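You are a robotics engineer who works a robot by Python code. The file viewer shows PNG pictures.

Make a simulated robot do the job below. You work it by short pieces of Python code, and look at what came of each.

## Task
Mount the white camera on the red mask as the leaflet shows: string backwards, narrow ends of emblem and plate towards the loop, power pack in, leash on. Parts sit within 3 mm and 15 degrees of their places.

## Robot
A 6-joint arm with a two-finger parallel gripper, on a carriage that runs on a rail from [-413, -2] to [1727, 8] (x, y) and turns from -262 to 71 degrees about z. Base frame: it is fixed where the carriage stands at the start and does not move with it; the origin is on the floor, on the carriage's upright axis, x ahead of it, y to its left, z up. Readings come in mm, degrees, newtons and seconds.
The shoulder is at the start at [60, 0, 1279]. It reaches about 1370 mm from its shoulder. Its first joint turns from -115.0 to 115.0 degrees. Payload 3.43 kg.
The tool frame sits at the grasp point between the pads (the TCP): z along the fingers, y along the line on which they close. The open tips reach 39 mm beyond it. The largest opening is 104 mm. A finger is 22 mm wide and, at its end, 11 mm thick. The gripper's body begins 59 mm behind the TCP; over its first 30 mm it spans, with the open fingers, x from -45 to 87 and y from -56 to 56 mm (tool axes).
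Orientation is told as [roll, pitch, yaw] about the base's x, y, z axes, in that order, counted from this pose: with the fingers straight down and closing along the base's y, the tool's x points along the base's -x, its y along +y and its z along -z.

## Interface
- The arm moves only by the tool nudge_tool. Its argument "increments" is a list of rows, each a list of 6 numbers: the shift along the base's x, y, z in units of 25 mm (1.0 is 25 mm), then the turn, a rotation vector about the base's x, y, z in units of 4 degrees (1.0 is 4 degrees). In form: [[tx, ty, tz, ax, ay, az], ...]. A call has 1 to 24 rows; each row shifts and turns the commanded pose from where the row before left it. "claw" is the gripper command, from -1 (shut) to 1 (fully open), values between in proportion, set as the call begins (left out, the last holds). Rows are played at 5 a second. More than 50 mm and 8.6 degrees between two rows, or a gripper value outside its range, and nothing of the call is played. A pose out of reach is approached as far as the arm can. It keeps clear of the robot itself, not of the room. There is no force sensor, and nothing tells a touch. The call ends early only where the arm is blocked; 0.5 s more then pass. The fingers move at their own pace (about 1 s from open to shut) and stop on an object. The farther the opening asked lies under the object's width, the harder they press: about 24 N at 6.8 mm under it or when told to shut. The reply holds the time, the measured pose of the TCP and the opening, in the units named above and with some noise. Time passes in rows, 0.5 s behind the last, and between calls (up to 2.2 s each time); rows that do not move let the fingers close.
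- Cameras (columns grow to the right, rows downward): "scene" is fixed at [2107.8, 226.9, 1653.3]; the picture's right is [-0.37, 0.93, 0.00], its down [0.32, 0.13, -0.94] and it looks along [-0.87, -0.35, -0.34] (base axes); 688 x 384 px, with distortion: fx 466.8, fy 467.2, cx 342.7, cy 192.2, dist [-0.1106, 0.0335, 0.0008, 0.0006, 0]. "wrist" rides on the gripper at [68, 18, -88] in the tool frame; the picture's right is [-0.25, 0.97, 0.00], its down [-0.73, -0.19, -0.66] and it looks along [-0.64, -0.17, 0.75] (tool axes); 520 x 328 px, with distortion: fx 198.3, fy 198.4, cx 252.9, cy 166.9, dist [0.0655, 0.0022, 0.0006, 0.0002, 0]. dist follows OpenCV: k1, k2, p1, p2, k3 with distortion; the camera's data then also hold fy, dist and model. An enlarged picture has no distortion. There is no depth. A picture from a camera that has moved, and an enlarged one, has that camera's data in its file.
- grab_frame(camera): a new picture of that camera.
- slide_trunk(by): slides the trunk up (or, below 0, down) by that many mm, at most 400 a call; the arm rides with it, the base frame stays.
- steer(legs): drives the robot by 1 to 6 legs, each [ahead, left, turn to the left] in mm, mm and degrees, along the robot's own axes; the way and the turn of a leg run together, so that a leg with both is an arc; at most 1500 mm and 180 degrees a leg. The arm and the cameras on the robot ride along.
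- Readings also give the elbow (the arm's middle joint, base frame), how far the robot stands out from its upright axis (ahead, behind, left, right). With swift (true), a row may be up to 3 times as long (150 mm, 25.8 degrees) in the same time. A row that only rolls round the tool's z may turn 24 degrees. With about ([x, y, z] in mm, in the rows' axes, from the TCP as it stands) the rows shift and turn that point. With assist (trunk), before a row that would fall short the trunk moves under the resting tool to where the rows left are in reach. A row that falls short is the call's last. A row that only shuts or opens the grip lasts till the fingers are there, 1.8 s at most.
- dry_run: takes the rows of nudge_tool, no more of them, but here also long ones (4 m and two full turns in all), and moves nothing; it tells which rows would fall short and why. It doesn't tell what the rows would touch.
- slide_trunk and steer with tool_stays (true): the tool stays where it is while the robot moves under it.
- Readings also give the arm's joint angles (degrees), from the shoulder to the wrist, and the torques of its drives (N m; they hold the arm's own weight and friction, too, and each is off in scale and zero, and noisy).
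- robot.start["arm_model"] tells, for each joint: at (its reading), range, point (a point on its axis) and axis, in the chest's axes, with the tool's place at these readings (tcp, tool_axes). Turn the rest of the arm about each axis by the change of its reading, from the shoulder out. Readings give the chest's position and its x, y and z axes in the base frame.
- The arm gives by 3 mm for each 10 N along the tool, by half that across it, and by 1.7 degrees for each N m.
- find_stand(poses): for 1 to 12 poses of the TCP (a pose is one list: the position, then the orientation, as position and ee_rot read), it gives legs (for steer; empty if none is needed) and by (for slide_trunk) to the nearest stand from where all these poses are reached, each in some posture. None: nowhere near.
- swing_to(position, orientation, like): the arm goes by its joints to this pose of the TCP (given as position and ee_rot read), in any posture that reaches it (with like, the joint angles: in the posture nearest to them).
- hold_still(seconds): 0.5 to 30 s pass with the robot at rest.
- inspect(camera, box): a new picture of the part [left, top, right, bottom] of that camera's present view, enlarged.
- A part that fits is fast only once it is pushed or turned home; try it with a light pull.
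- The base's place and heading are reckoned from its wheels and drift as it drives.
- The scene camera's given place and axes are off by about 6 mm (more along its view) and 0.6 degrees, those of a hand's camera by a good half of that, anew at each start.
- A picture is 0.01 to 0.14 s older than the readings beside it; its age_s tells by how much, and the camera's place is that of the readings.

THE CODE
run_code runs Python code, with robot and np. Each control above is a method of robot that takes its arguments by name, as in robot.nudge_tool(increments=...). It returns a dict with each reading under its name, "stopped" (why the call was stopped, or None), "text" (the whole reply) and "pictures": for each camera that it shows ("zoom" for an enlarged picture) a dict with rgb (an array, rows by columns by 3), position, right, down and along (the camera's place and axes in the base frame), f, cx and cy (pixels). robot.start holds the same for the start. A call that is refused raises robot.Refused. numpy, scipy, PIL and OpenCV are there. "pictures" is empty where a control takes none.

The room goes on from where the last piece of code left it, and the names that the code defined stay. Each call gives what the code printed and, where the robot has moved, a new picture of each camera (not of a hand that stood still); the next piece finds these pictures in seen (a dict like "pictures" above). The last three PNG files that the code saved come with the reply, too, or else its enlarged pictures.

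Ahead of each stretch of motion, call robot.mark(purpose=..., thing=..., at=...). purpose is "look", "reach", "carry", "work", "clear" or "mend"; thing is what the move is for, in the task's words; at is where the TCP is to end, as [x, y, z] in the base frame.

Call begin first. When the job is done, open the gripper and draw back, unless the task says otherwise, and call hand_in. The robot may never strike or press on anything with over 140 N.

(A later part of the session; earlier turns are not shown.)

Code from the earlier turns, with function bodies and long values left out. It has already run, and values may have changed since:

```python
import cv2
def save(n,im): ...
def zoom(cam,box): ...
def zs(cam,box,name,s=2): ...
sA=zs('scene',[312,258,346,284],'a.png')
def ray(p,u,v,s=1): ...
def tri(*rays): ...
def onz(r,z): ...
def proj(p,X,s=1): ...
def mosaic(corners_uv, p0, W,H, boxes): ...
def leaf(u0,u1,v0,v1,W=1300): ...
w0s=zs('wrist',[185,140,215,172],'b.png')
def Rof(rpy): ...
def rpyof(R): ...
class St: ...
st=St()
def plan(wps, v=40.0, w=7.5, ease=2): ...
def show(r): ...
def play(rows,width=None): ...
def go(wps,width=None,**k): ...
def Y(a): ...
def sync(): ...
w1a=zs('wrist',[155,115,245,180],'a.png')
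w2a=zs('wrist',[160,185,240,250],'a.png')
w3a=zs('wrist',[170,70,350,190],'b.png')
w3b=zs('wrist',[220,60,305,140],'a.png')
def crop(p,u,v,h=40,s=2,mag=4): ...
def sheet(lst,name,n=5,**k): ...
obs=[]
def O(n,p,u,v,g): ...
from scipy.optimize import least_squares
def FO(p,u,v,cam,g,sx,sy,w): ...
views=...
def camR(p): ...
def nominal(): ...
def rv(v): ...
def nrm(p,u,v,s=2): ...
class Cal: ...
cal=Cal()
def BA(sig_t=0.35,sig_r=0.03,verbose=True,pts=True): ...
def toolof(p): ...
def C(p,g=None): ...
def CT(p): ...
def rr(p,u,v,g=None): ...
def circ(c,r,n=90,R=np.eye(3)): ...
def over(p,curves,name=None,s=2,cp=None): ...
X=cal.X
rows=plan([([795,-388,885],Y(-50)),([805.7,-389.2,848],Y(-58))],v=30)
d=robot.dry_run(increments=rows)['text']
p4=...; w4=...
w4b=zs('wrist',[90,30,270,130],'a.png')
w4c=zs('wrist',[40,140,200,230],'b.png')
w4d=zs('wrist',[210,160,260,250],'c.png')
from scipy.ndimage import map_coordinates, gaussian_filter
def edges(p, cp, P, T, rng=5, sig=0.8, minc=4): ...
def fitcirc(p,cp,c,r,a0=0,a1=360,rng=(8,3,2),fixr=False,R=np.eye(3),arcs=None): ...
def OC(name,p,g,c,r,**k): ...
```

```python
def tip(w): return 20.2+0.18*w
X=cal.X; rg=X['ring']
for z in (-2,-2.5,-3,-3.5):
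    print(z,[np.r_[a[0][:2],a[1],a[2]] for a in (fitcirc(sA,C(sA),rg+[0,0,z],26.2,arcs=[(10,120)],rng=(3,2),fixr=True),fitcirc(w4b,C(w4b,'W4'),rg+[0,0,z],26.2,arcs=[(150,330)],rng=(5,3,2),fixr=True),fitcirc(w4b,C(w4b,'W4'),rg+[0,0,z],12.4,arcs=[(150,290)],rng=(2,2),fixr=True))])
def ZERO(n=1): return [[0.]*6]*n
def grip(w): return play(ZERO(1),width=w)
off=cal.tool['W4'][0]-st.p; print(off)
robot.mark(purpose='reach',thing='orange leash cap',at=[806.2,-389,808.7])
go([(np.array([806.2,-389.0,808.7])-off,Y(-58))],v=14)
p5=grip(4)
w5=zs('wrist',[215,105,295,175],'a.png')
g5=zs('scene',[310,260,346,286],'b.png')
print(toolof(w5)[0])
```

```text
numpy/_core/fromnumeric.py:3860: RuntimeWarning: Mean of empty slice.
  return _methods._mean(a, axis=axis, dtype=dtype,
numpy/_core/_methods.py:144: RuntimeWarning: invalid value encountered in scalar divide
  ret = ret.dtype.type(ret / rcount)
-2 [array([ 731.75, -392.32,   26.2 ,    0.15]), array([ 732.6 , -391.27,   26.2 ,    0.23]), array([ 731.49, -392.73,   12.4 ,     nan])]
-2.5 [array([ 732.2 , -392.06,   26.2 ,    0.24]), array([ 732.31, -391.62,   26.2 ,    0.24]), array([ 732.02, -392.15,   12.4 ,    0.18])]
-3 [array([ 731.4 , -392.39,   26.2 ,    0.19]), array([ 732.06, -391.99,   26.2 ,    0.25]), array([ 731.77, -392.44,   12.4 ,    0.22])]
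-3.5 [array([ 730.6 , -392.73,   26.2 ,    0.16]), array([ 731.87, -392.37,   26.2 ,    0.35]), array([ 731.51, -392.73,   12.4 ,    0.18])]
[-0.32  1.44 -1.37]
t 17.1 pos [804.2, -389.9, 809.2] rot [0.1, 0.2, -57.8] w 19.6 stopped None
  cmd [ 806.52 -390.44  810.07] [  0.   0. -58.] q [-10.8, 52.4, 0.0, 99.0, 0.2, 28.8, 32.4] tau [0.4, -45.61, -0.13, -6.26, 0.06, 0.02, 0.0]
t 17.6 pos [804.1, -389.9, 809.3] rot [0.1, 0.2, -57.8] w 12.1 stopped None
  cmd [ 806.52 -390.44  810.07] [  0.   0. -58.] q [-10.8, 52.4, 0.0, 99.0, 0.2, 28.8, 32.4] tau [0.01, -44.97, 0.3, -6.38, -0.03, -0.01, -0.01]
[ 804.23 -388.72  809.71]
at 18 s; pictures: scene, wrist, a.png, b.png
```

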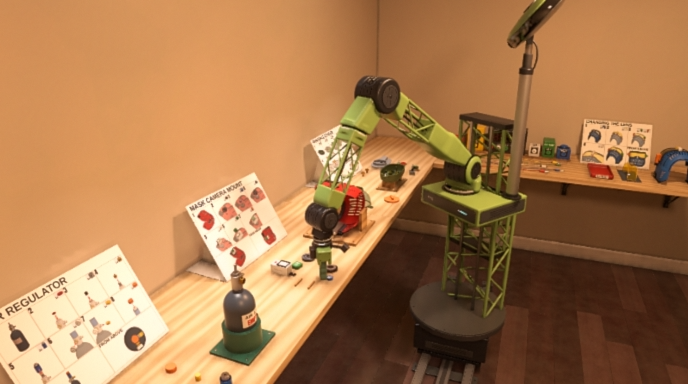

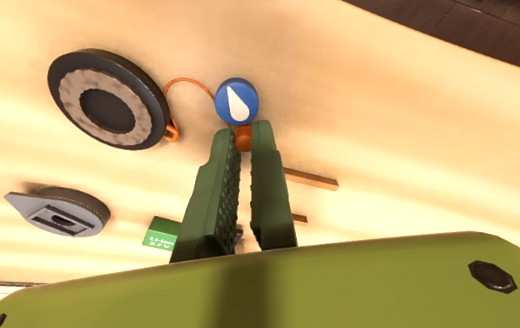

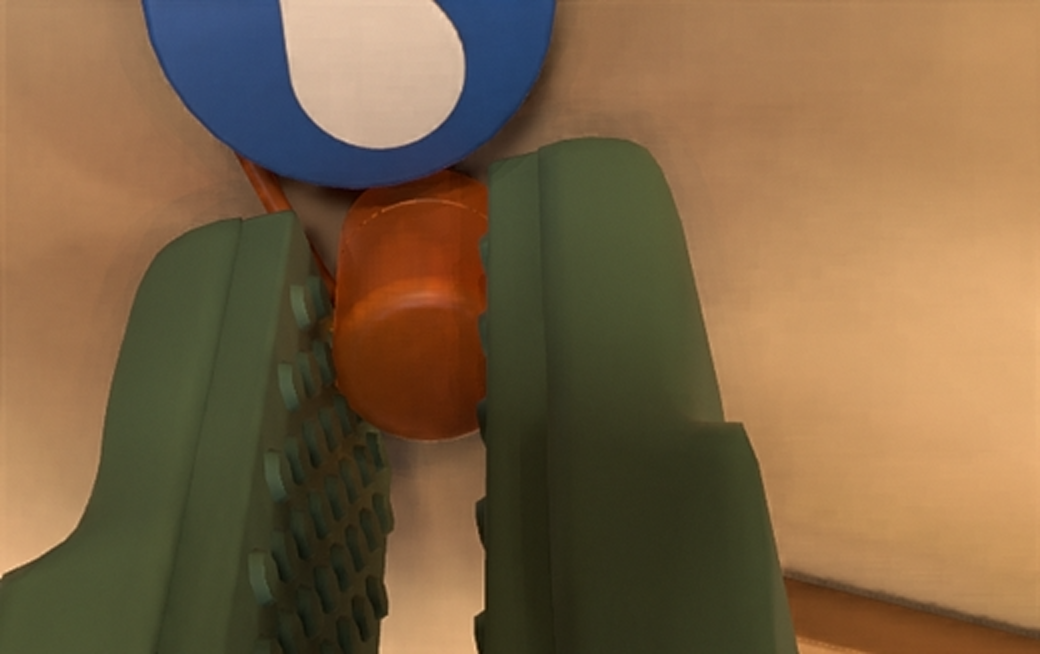

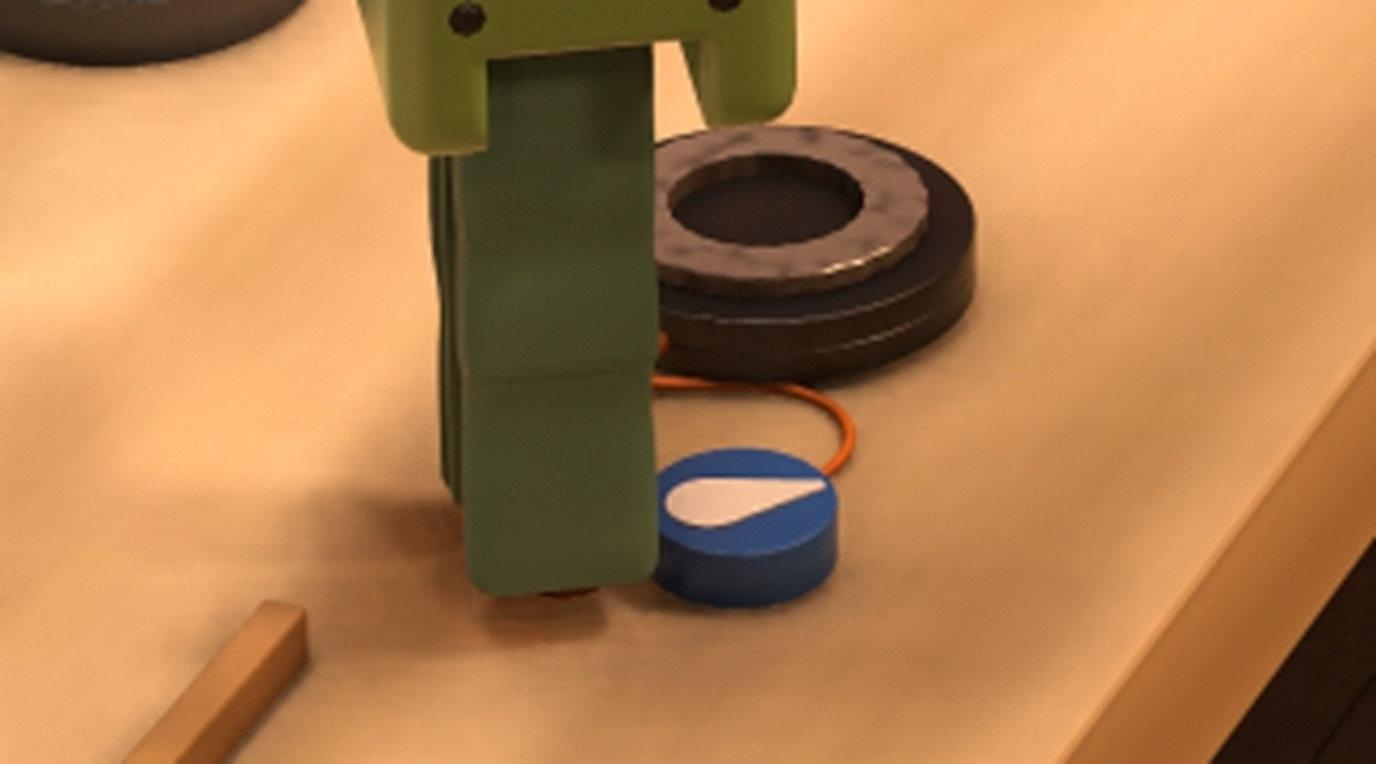

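```python
lp=tri(rr(w3b,450,437,'W3'),rr(w4b,560,512,'W4'),rr(sA,571,404))
print(lp, np.degrees(np.arctan2(lp[0][1]-rg[1],lp[0][0]-rg[0])))
aL=float(np.degrees(np.arctan2(lp[0][1]-rg[1],lp[0][0]-rg[0])))
off=np.array([-1.3,1.2,-0.9])
robot.mark(purpose='carry',thing='orange leash cap',at=[rg[0],rg[1],819])
p6=go([(st.p+[0,0,22],Y(-56)),(np.r_[rg[:2],838]+[12,0,0],Y(aL-6)),(np.r_[rg[:2],826]-off,Y(aL))],v=18)
w6=zs('wrist',[180,80,320,190],'a.png')
g6=zs('scene',[310,256,346,286],'b.png')
print(toolof(w6)[0])
```

```text
(array([ 763.09, -401.64,  786.18]), [0.15, 0.25, 0.33]) -16.133633212478646
t 19.9 pos [732.6, -393.8, 826.7] rot [-0.2, 0.0, -16.0] w 12.1 stopped None
  cmd [ 732.86 -393.72  826.9 ] [  0.     0.   -16.13] q [-8.3, 48.3, 0.0, 108.3, -0.3, 23.3, -11.3] tau [-0.08, -42.37, -0.04, -5.75, -0.18, 0.16, 0.01]
[ 732.88 -391.96  826.41]
at 20 s; pictures: scene, wrist, a.png, b.png
```

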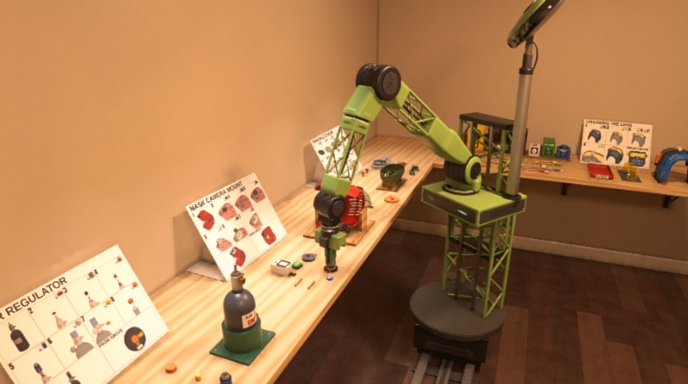

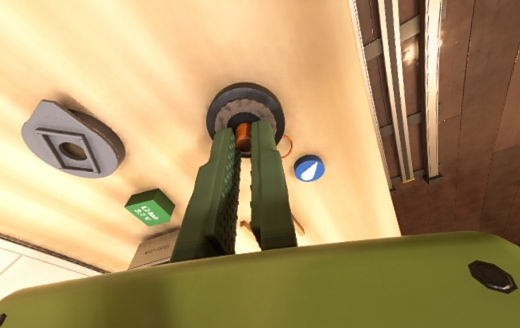

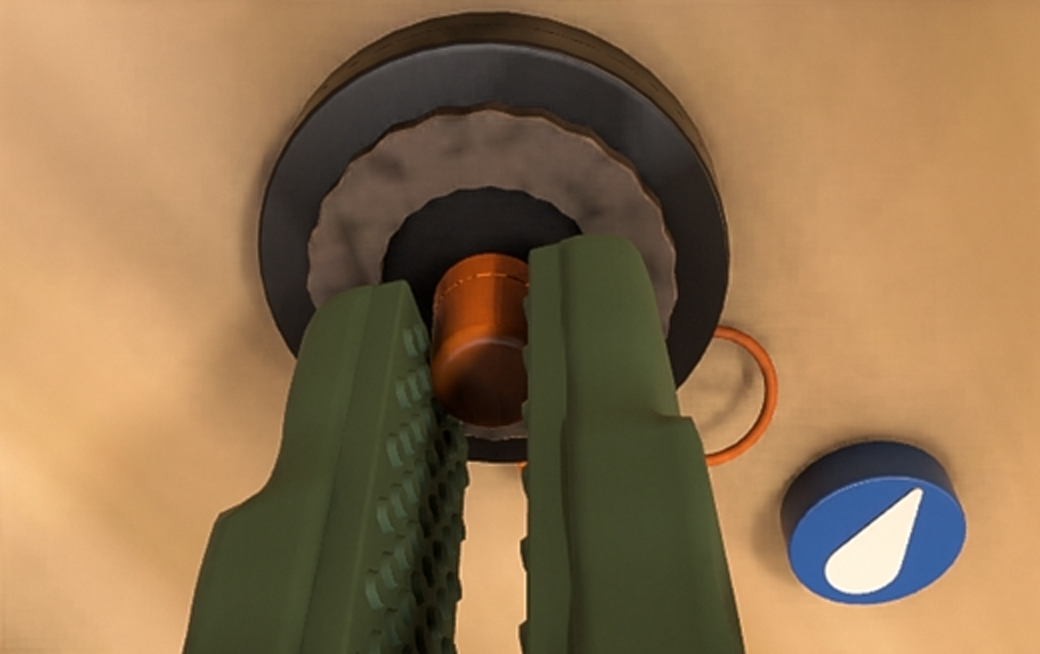

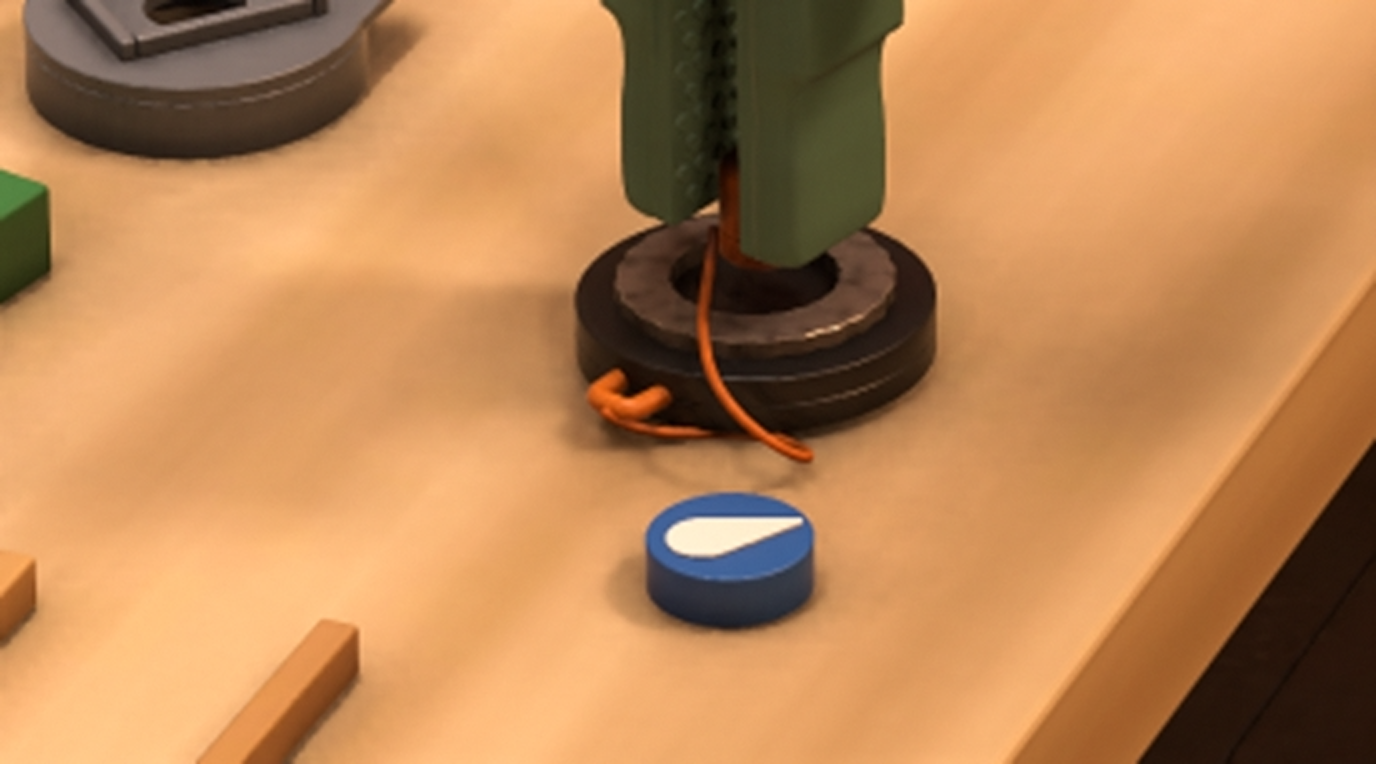

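```python
def pnp(p,items,sig_t=0.7,sig_r=0.08,verbose=True):
    # items: (pic,name or xyz,u,v) -> true tool pose
    tp,tR=toolof(p)
    def f(x):
        P=tp+x[:3]; R=rv(x[3:])@tR; r=[]
        for q,n,u,v in items:
            Xw=cal.X[n] if isinstance(n,str) else np.array(n)
            c=(R@cal.CR).T@(Xw-P-R@cal.Ct); r.extend((c[:2]/c[2]-nrm(q,u,v))*c[2]/0.2)
        return np.r_[r,x[:3]/sig_t,x[3:]/sig_r]
    s=least_squares(f,np.zeros(6))
    if verbose: print('pnp',s.x,'res mm',s.fun[:-6]*0.2)
    return tp+s.x[:3],rv(s.x[3:])@tR
w6b=zs('wrist',[15,90,185,235],'c.png')
c,r_,e,n=fitcirc(w6,C(w6),rg,12.4,arcs=[(90,260)]); print('ring seen',c,r_,e)
print('etip',onz(rr(w6,917,492),cal.X['etip'][2]),cal.X['etip'])
robot.mark(purpose='carry',thing='orange leash cap',at=[rg[0],rg[1],818.7])
go([(st.p+[-0.8,-0.2,-7.7],st.R)],v=6)
p7=grip(19)
w7=zs('wrist',[200,90,310,180],'a.png')
g7=zs('scene',[314,256,346,282],'b.png')
print(toolof(w7)[0])
```

```text
ring seen [ 731.83 -392.58  792.31] 12.263345044172793 0.25557075711518856
etip [ 787.24 -361.6   788.97] [ 787.22 -360.91  788.97]
t 21.2 pos [730.5, -392.9, 819.2] rot [0.0, 0.0, -16.1] w 12.1 stopped None
  cmd [ 732.06 -393.92  819.2 ] [  0.     0.   -16.13] q [-8.2, 48.8, 0.0, 108.5, -0.3, 22.6, -11.3] tau [0.44, -41.94, -0.07, -4.97, 0.04, 0.1, -0.03]
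t 21.8 pos [730.3, -393.0, 819.0] rot [0.0, 0.0, -16.1] w 18.7 stopped None
  cmd [ 732.06 -393.92  819.2 ] [  0.     0.   -16.13] q [-8.2, 48.9, 0.0, 108.5, -0.3, 22.5, -11.3] tau [0.29, -42.67, -0.18, -5.5, -0.15, 0.05, 0.02]
[ 730.76 -392.7   818.08]
at 22 s; pictures: scene, wrist, c.png, a.png, b.png
```

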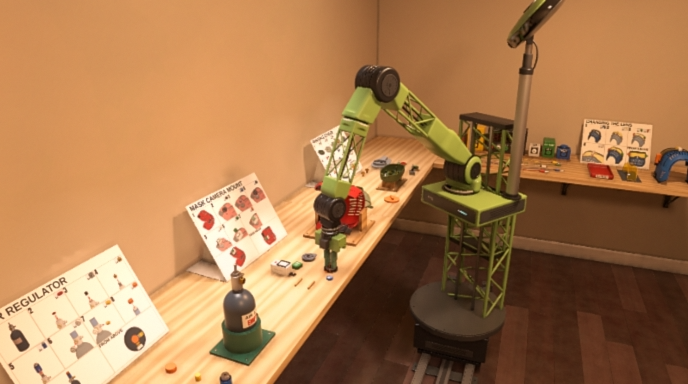

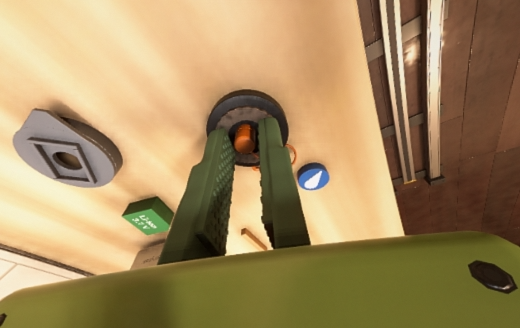

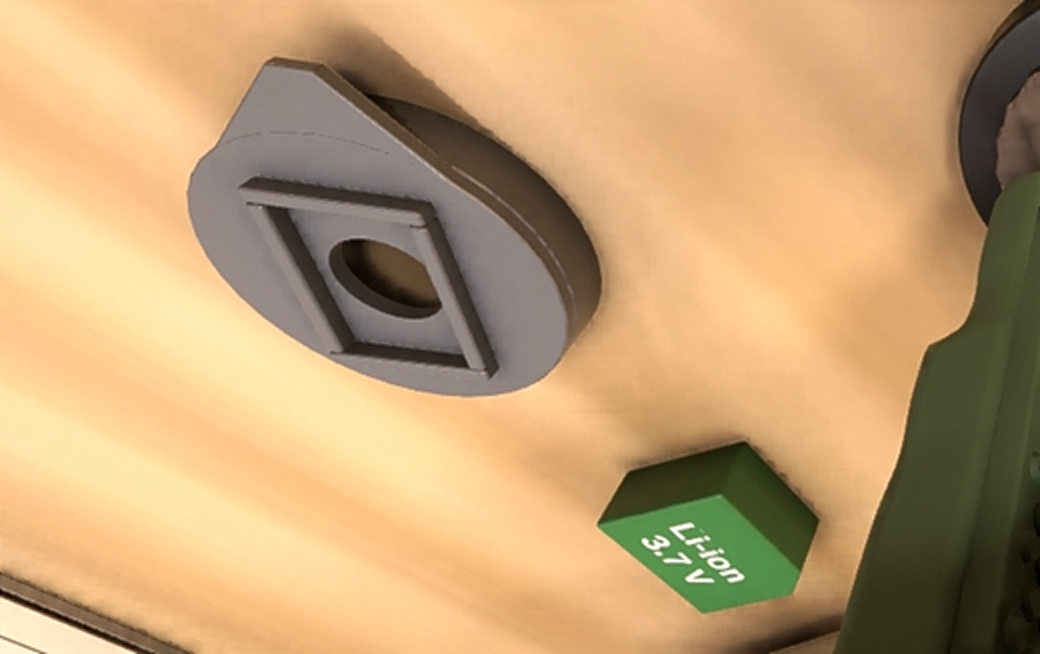

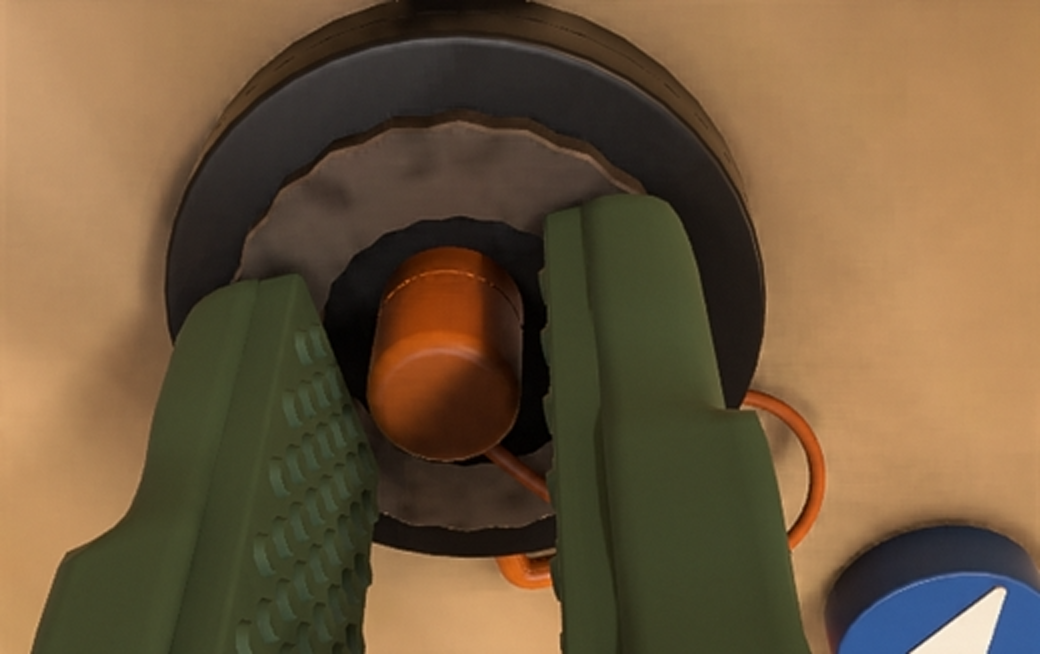

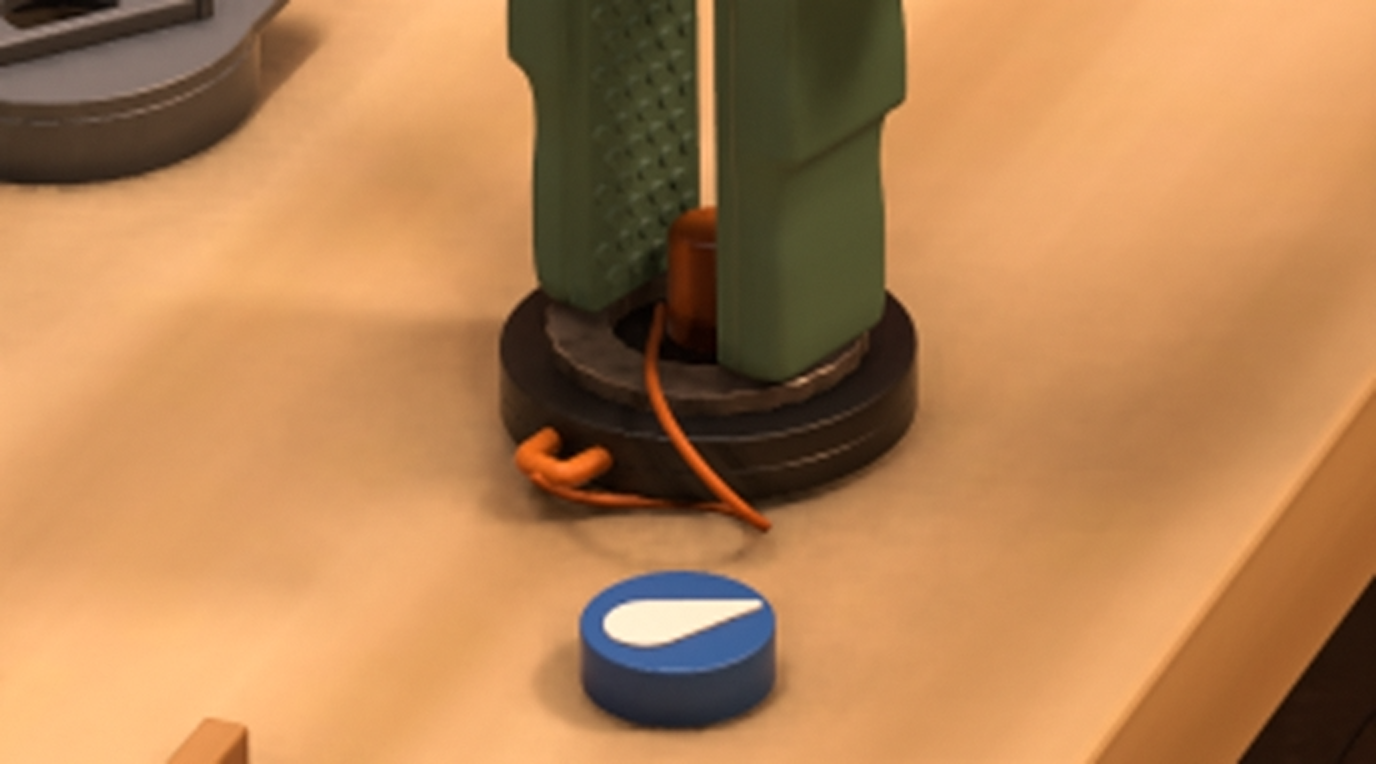

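```python
tp,tR=toolof(w7)
for u,v in ((745,398),(790,412),(816,460)):
    P=onz(rr(w7,u,v),781.5); print(tR.T@(P-tp))
c,r_,e,n=fitcirc(w7,C(w7),rg,12.4,arcs=[(110,250)]); print('ring seen',c,r_,e,'in tool',tR.T@(c-tp))
c2=fitcirc(w7,C(w7),rg-[0,0,3.2],26.2,arcs=[(90,260)]); print(c2)
robot.mark(purpose='reach',thing='black ring with the string',at=[rg[0],rg[1],812])
play([[0,0,4.5/25,0,0,0]],width=24)
rows=ZERO(1)+plan([(st.p+[0.6,0,-4.5-6.4],st.R)],v=7)
p8=play(rows,width=59)
w8=zs('wrist',[150,75,350,200],'a.png')
g8=zs('scene',[312,256,350,282],'b.png')
print(toolof(w8)[0])
```

```text
[-20.41  23.59  36.61]
[-23.21  27.69  36.61]
[-29.88  29.52  36.62]
ring seen [ 731.4  -392.68  792.31] 12.11571457463398 0.33318843127921194 in tool [-0.59  0.2  25.77]
(array([ 732.42, -392.79,  789.11]), np.float64(26.672093066244365), 0.258242549040715, 73)
t 22.5 pos [731.2, -392.6, 821.4] rot [0.0, 0.0, -16.1] w 24.0 stopped None
  cmd [ 732.06 -393.92  823.7 ] [  0.     0.   -16.13] q [-8.2, 48.6, 0.0, 108.5, -0.3, 22.8, -11.3] tau [0.3, -42.7, 0.36, -5.59, -0.04, 0.15, 0.01]
t 24.4 pos [732.2, -393.8, 810.7] rot [0.0, 0.0, -16.1] w 58.8 stopped None
  cmd [ 732.66 -393.92  812.8 ] [  0.     0.   -16.13] q [-8.2, 49.5, 0.0, 108.3, -0.2, 22.2, -11.4] tau [0.7, -42.01, 0.12, -5.31, 0.04, -0.09, -0.02]
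[ 731.86 -393.86  810.13]
at 24 s; pictures: scene, wrist, a.png, b.png
```

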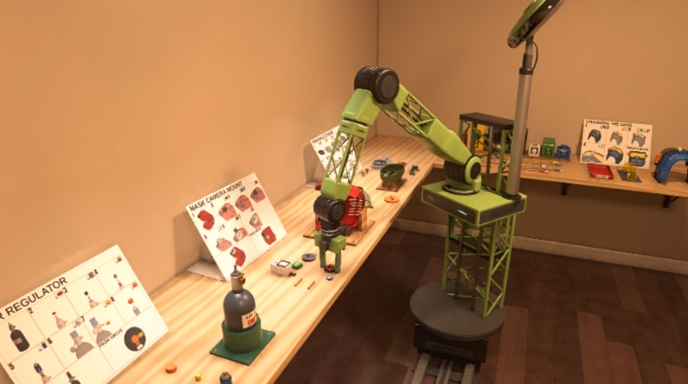

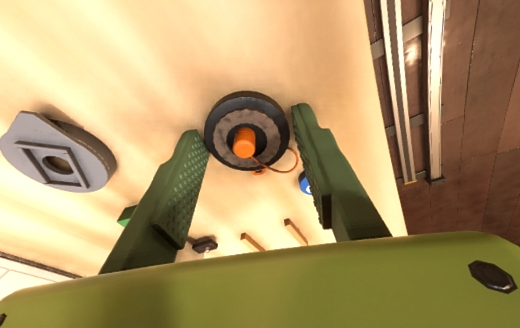

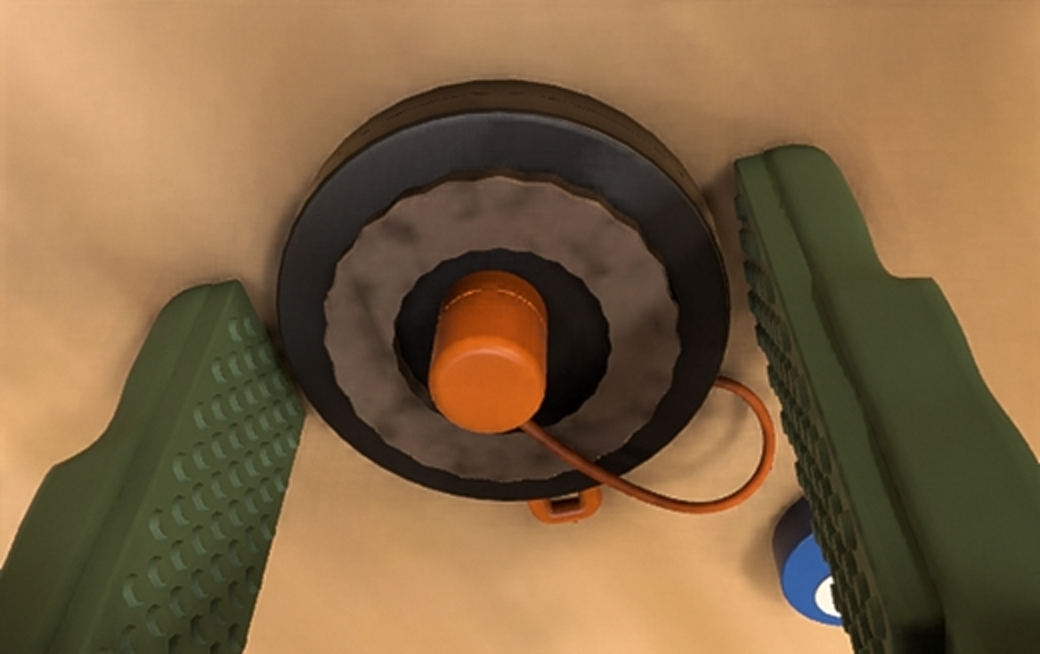

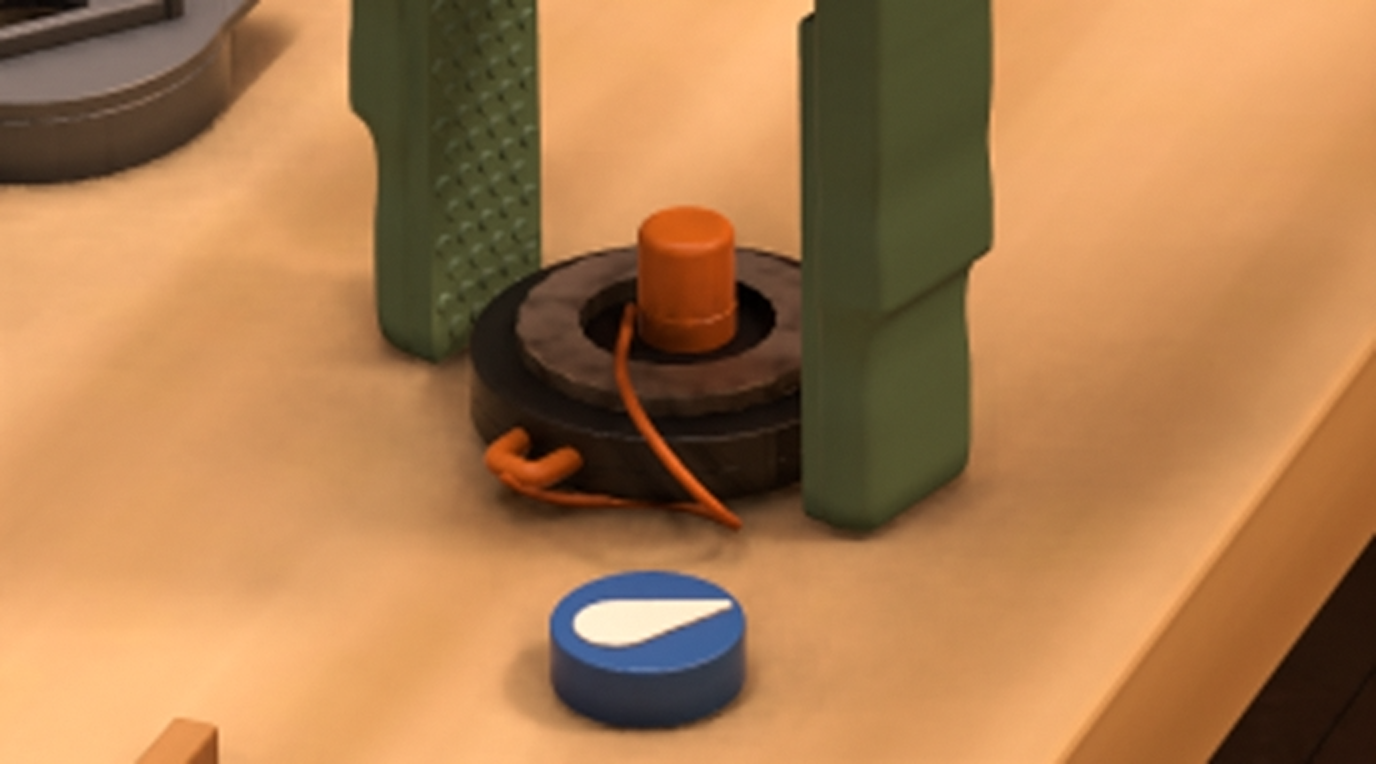

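```python
p9=grip(42)
w9=zs('wrist',[190,85,310,185],'a.png')
g9=zs('scene',[312,256,350,282],'b.png')
tp,tR=toolof(w9); print(tp)
w9b=zoom('wrist',[0,100,130,200])
c,r_,e,n=fitcirc(w9,C(w9),rg+[0,-1,0],12.4,arcs=[(20,110),(200,320)]); print('ring seen',c,r_,e,'in tool',tR.T@(c-tp))
c,r_,e,n=fitcirc(w9,C(w9),rg+[0,-1,0],12.4); print('ring seen',c,r_,e,'in tool',tR.T@(c-tp))
c2=fitcirc(w9,C(w9),rg-[0,1,3.2],26.2,arcs=[(100,230),(290,340)]); print(c2,tR.T@(c2[0]-tp))
c3=fitcirc(g9,C(g9),rg+[0,-1,0],12.3,arcs=[(-70,110)],rng=(5,3,2)); print(c3)
cur=[circ(c,r_),circ(c2[0],c2[1])]+[np.array([tp+tR@[sx*10.7,sy*(p9['gripper_width']/2+.8),tip(p9['gripper_width'])] for sx in (-1,1)]) for sy in (-1,1)]
over(w9,cur,'a.png'); im=over(g9,cur,'b.png')
```

```text
t 25.2 pos [732.3, -393.8, 810.7] rot [0.0, 0.0, -16.1] w 52.9 stopped None
  cmd [ 732.66 -393.92  812.8 ] [  0.     0.   -16.13] q [-8.2, 49.4, 0.0, 108.3, -0.2, 22.2, -11.4] tau [0.11, -42.69, 0.07, -5.22, -0.08, 0.01, 0.04]
[ 731.96 -393.86  810.13]
ring seen [ 730.77 -393.56  792.31] 12.369356912266944 0.46332527195407247 in tool [ 1.23 -0.02 17.82]
ring seen [ 730.73 -393.55  792.31] 12.407144287578168 0.4948012240194051 in tool [ 1.27 -0.02 17.82]
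(array([ 730.89, -393.58,  789.11]), np.float64(26.090094175881177), 0.24364078515082263, 81) [ 1.11 -0.   21.02]
(array([ 730.66, -393.49,  792.31]), np.float64(12.54382237242464), 0.2400939229836252, 88)
at 25 s; pictures: scene, wrist, a.png, b.png
```

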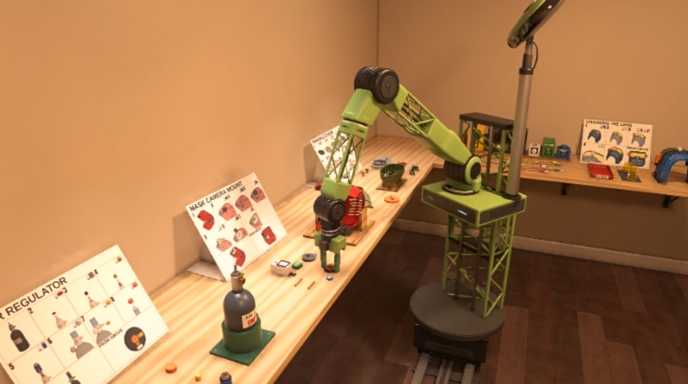

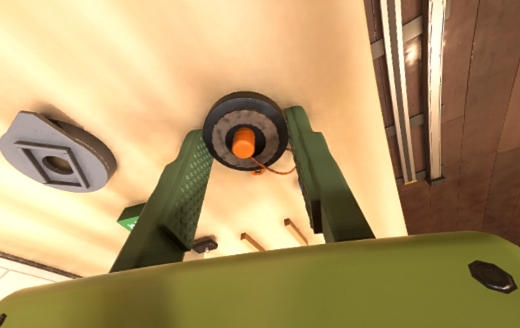

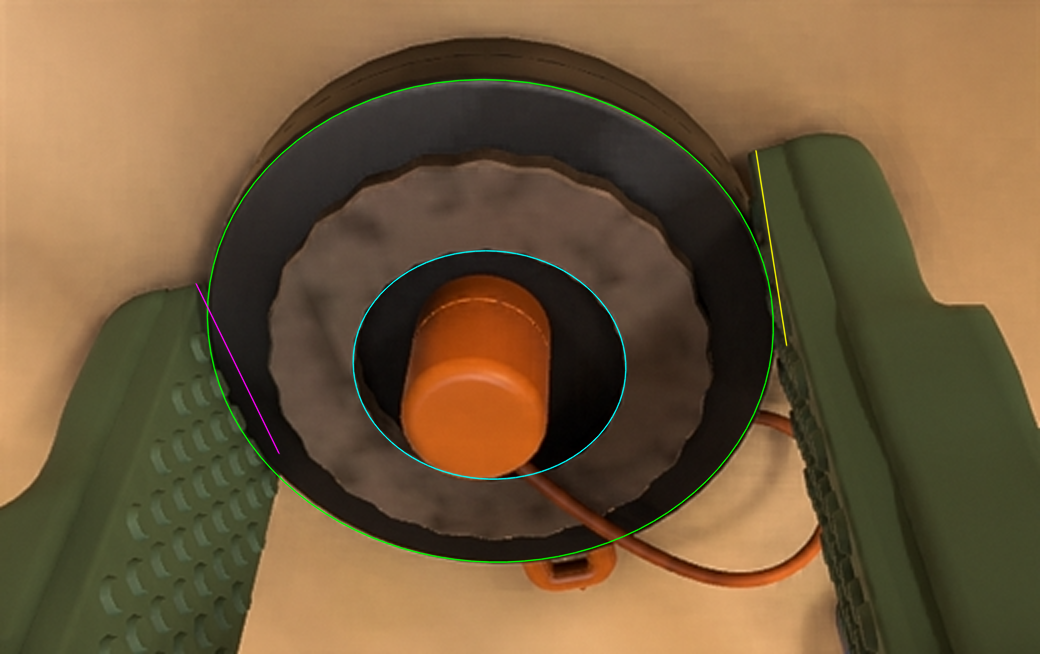

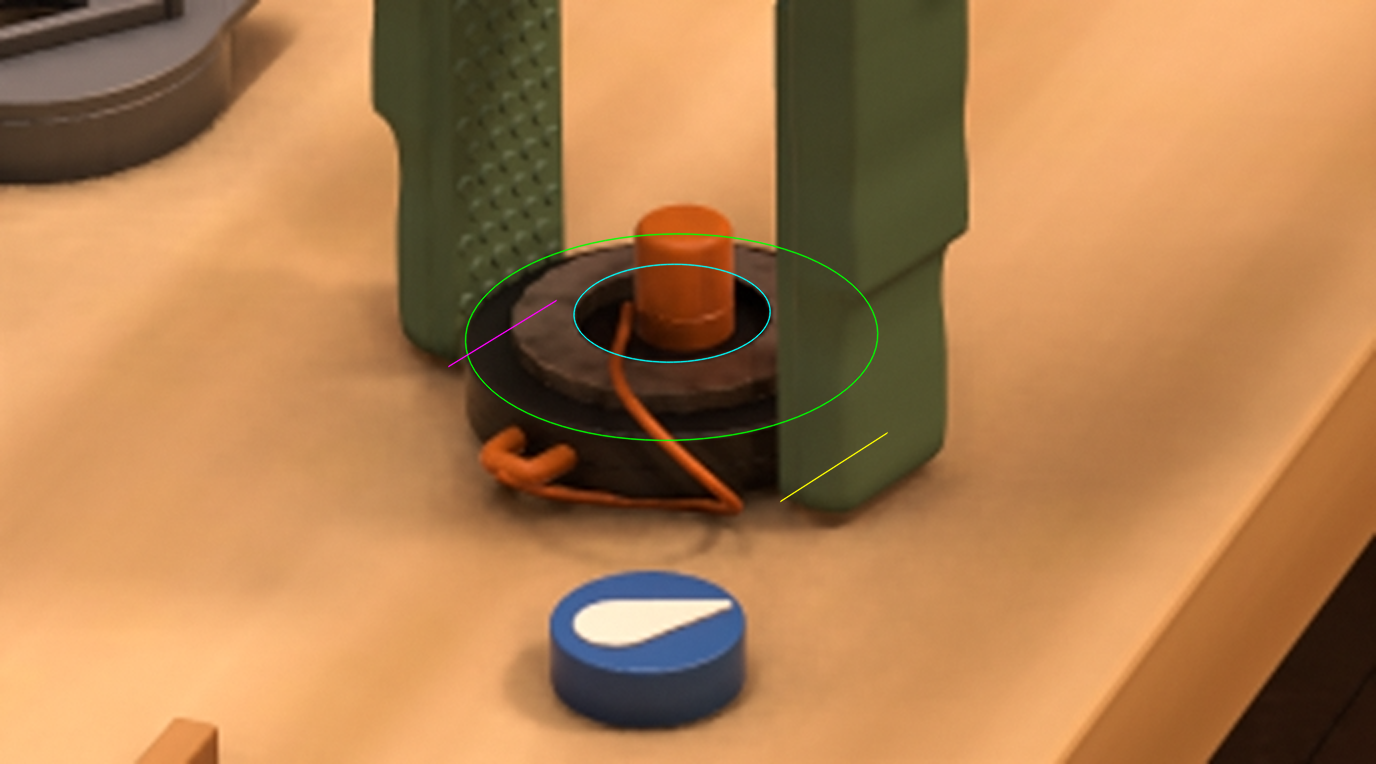

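```python
rows=plan([([728,-395,860],Y(-15)),([630,-440,1010],Y(-8)),([530,-480,1072],Y(-2)),([470,-487,1060],Y(0.2))],v=32,ease=3)
d=robot.dry_run(increments=rows)['text']; print(len(rows),d)
if 'every row' in d:
    robot.mark(purpose='carry',thing='black ring with the string',at=[439.5,-487.4,1022])
    p10=play(rows)
    w10=zs('wrist',[110,20,330,190],'a.png')
    g10=zs('scene',[310,160,365,205],'b.png')
    print(toolof(w10)[0])
```

```text
17 every row is in reach
t 28.9 pos [467.7, -488.0, 1059.6] rot [-0.1, -0.1, 0.1] w 42.0 stopped None
  cmd [ 470. -487. 1060.] [0.  0.  0.2] q [11.3, 24.0, 0.0, 122.5, 0.2, 33.2, -47.5] tau [0.75, -28.57, -0.12, -6.96, -0.11, 0.08, 0.01]
[ 467.03 -487.12 1060.53]
at 29 s; pictures: scene, wrist, a.png, b.png
```

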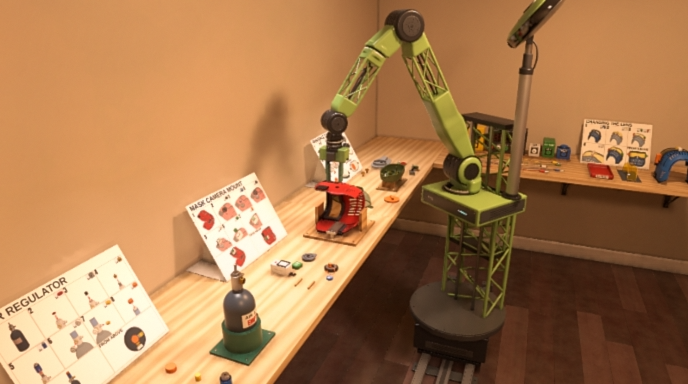

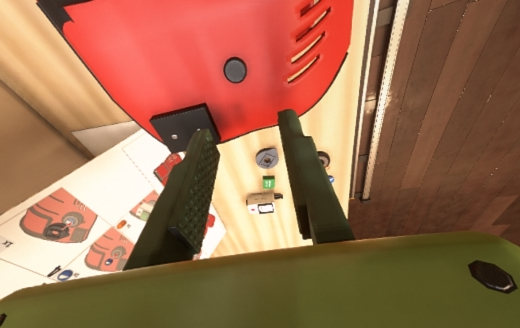

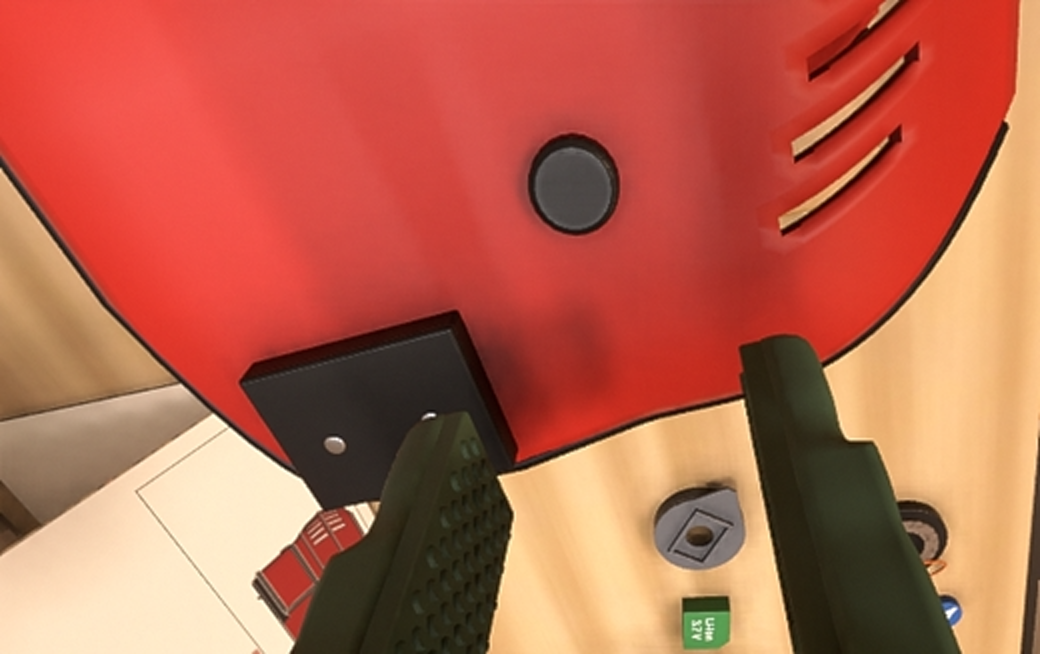

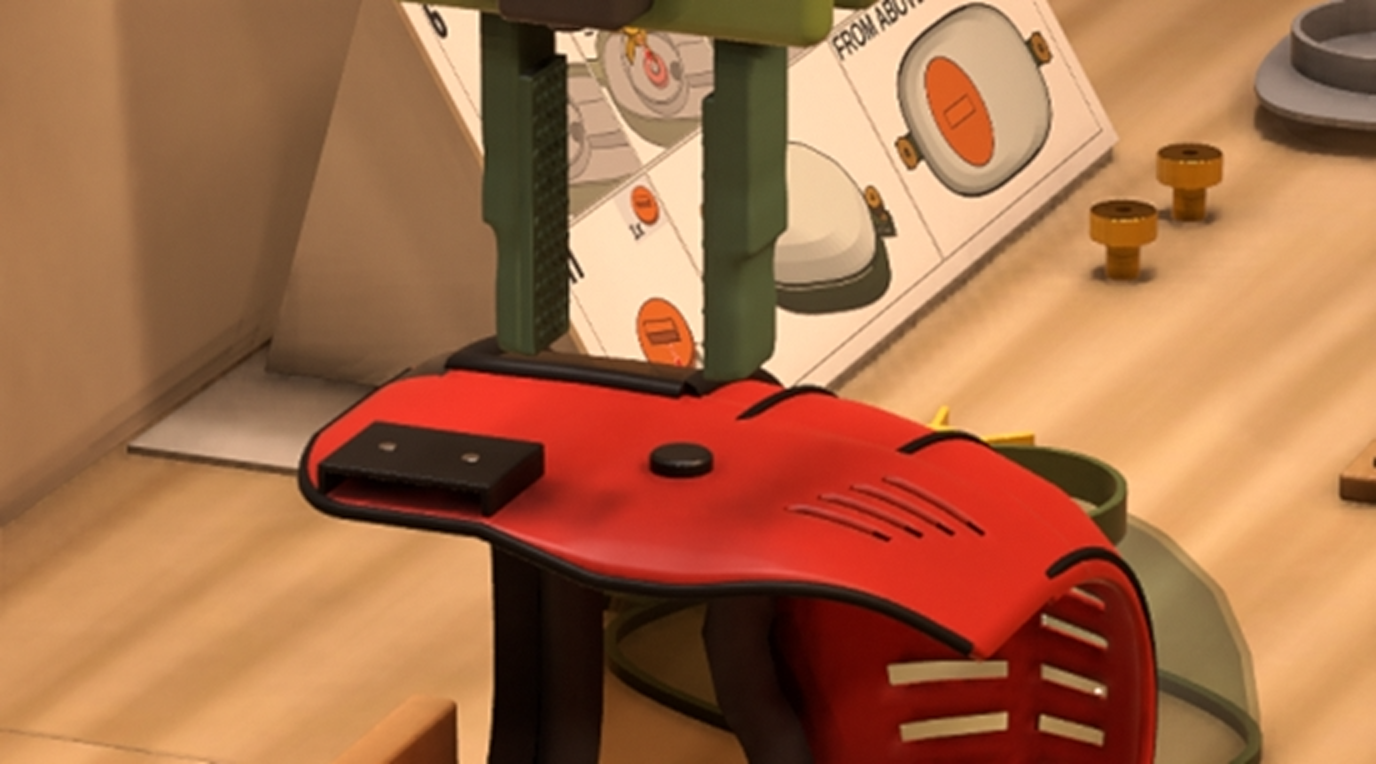

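```python
g10b=zs('scene',[312,256,350,282],'a.png')
w10b=zs('wrist',[308,140,348,190],'b.png')
w10c=zs('wrist',[205,45,265,95],'c.png')
w10d=zoom('wrist',[140,95,230,160])
w10e=zoom('wrist',[235,140,300,220])
w10f=zoom('wrist',[270,0,350,95])
g10c=zoom('scene',[315,172,350,197])
```

```text
at 29 s; pictures: a.png, b.png, c.png
```

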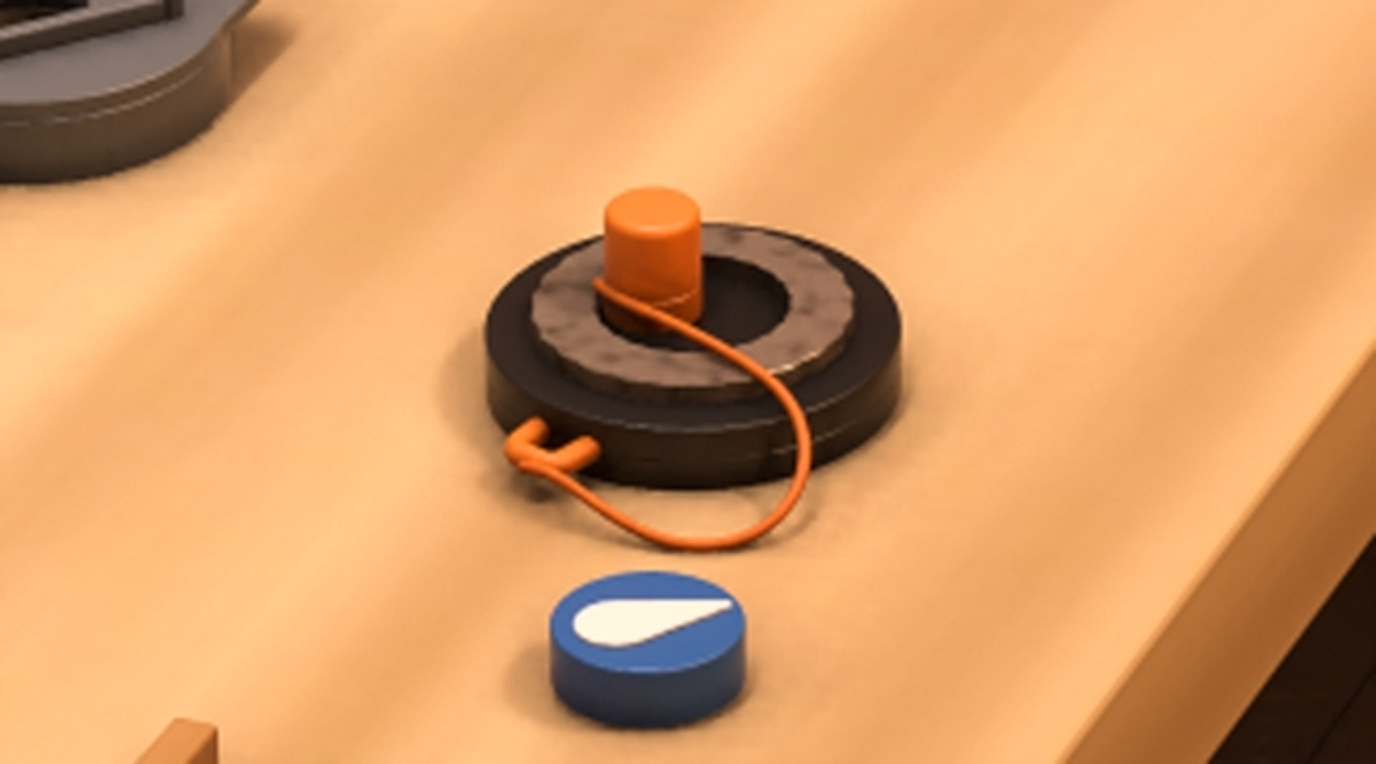

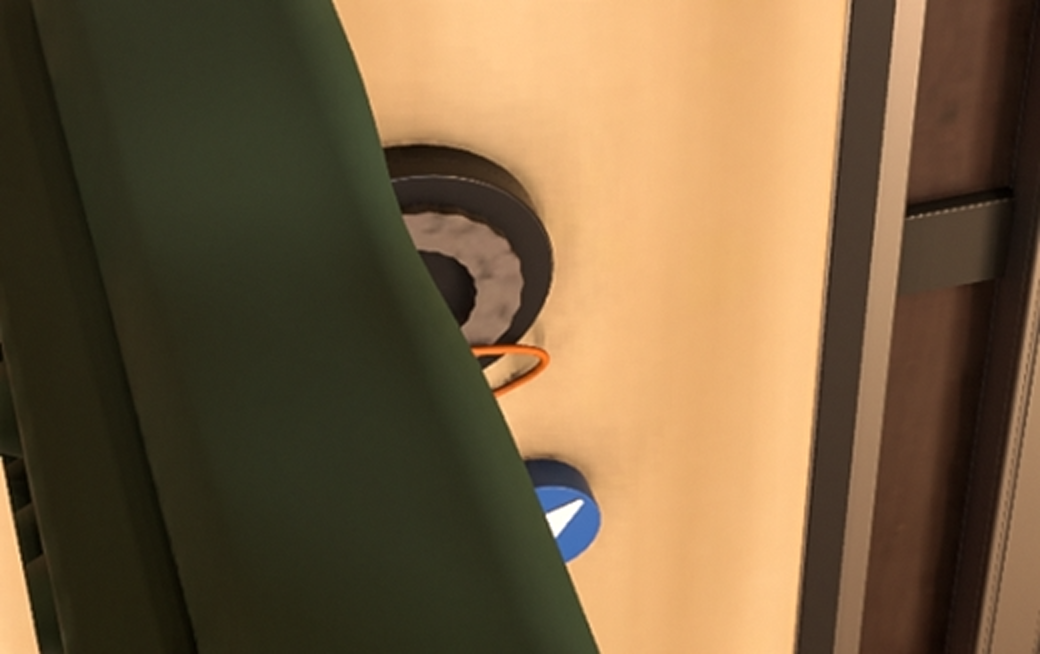

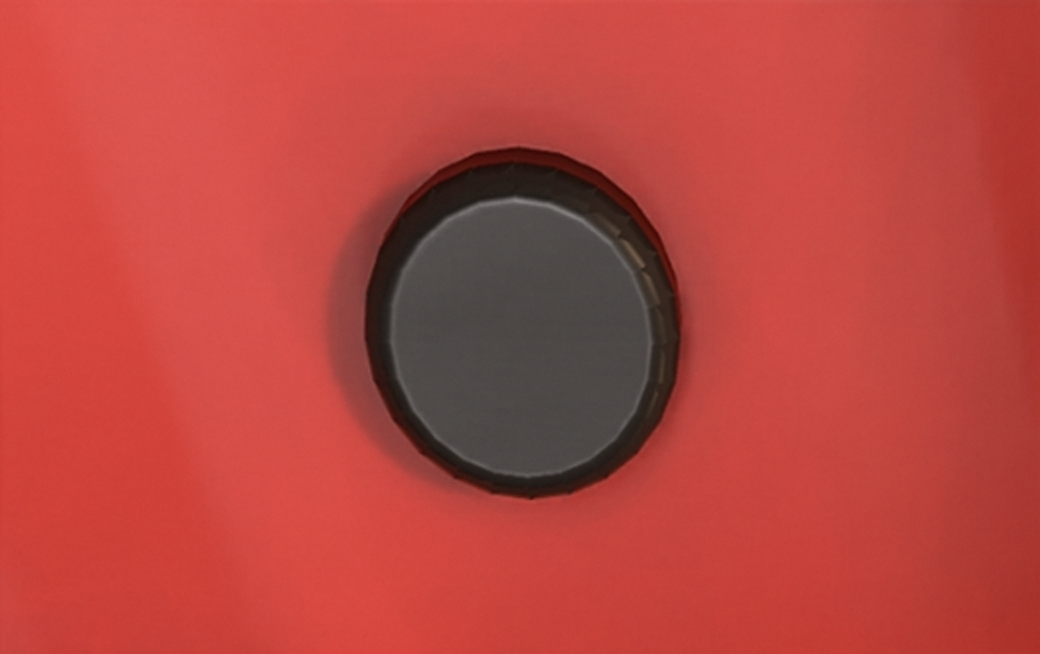

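```python
c=fitcirc(g10b,C(g10b),rg+[-4.3,1.2,0],20.3,arcs=[(-80,190)],rng=(5,3,2)); print('ring',c)
c=fitcirc(g10b,C(g10b),rg+[-4.3,1.2,0],12.3,arcs=[(-40,170)],rng=(5,3,2)); print('ring',c)
print('cap',onz(rr(g10b,652,208),789+13.8),'loop',onz(rr(g10b,533,455),786.2))
# cap slip in the first carry?
print([onz(ray(CT(p),u,v,2),15.7) for p,u,v in ((w5,412,368),(w6,483,381))])
save('a.png',cv2.resize(w10d['rgb'],None,fx=2,fy=2,interpolation=cv2.INTER_CUBIC))
save('b.png',cv2.resize(w10e['rgb'],None,fx=2,fy=2,interpolation=cv2.INTER_CUBIC))
save('c.png',cv2.resize(g10c['rgb'],None,fx=2,fy=2,interpolation=cv2.INTER_CUBIC))
```

```text
ring (array([ 727.99, -391.91,  792.31]), np.float64(20.313768556312983), 0.26137270225760284, 126)
ring (array([ 727.5 , -392.12,  792.31]), np.float64(12.406195877202608), 0.12690542622809828, 102)
cap [ 724.25 -398.94  802.8 ] loop [ 760.05 -399.78  786.2 ]
[array([ 1.32, -1.11, 15.7 ]), array([ 1.35, -0.89, 15.7 ])]
at 29 s; pictures: a.png, b.png, c.png
```

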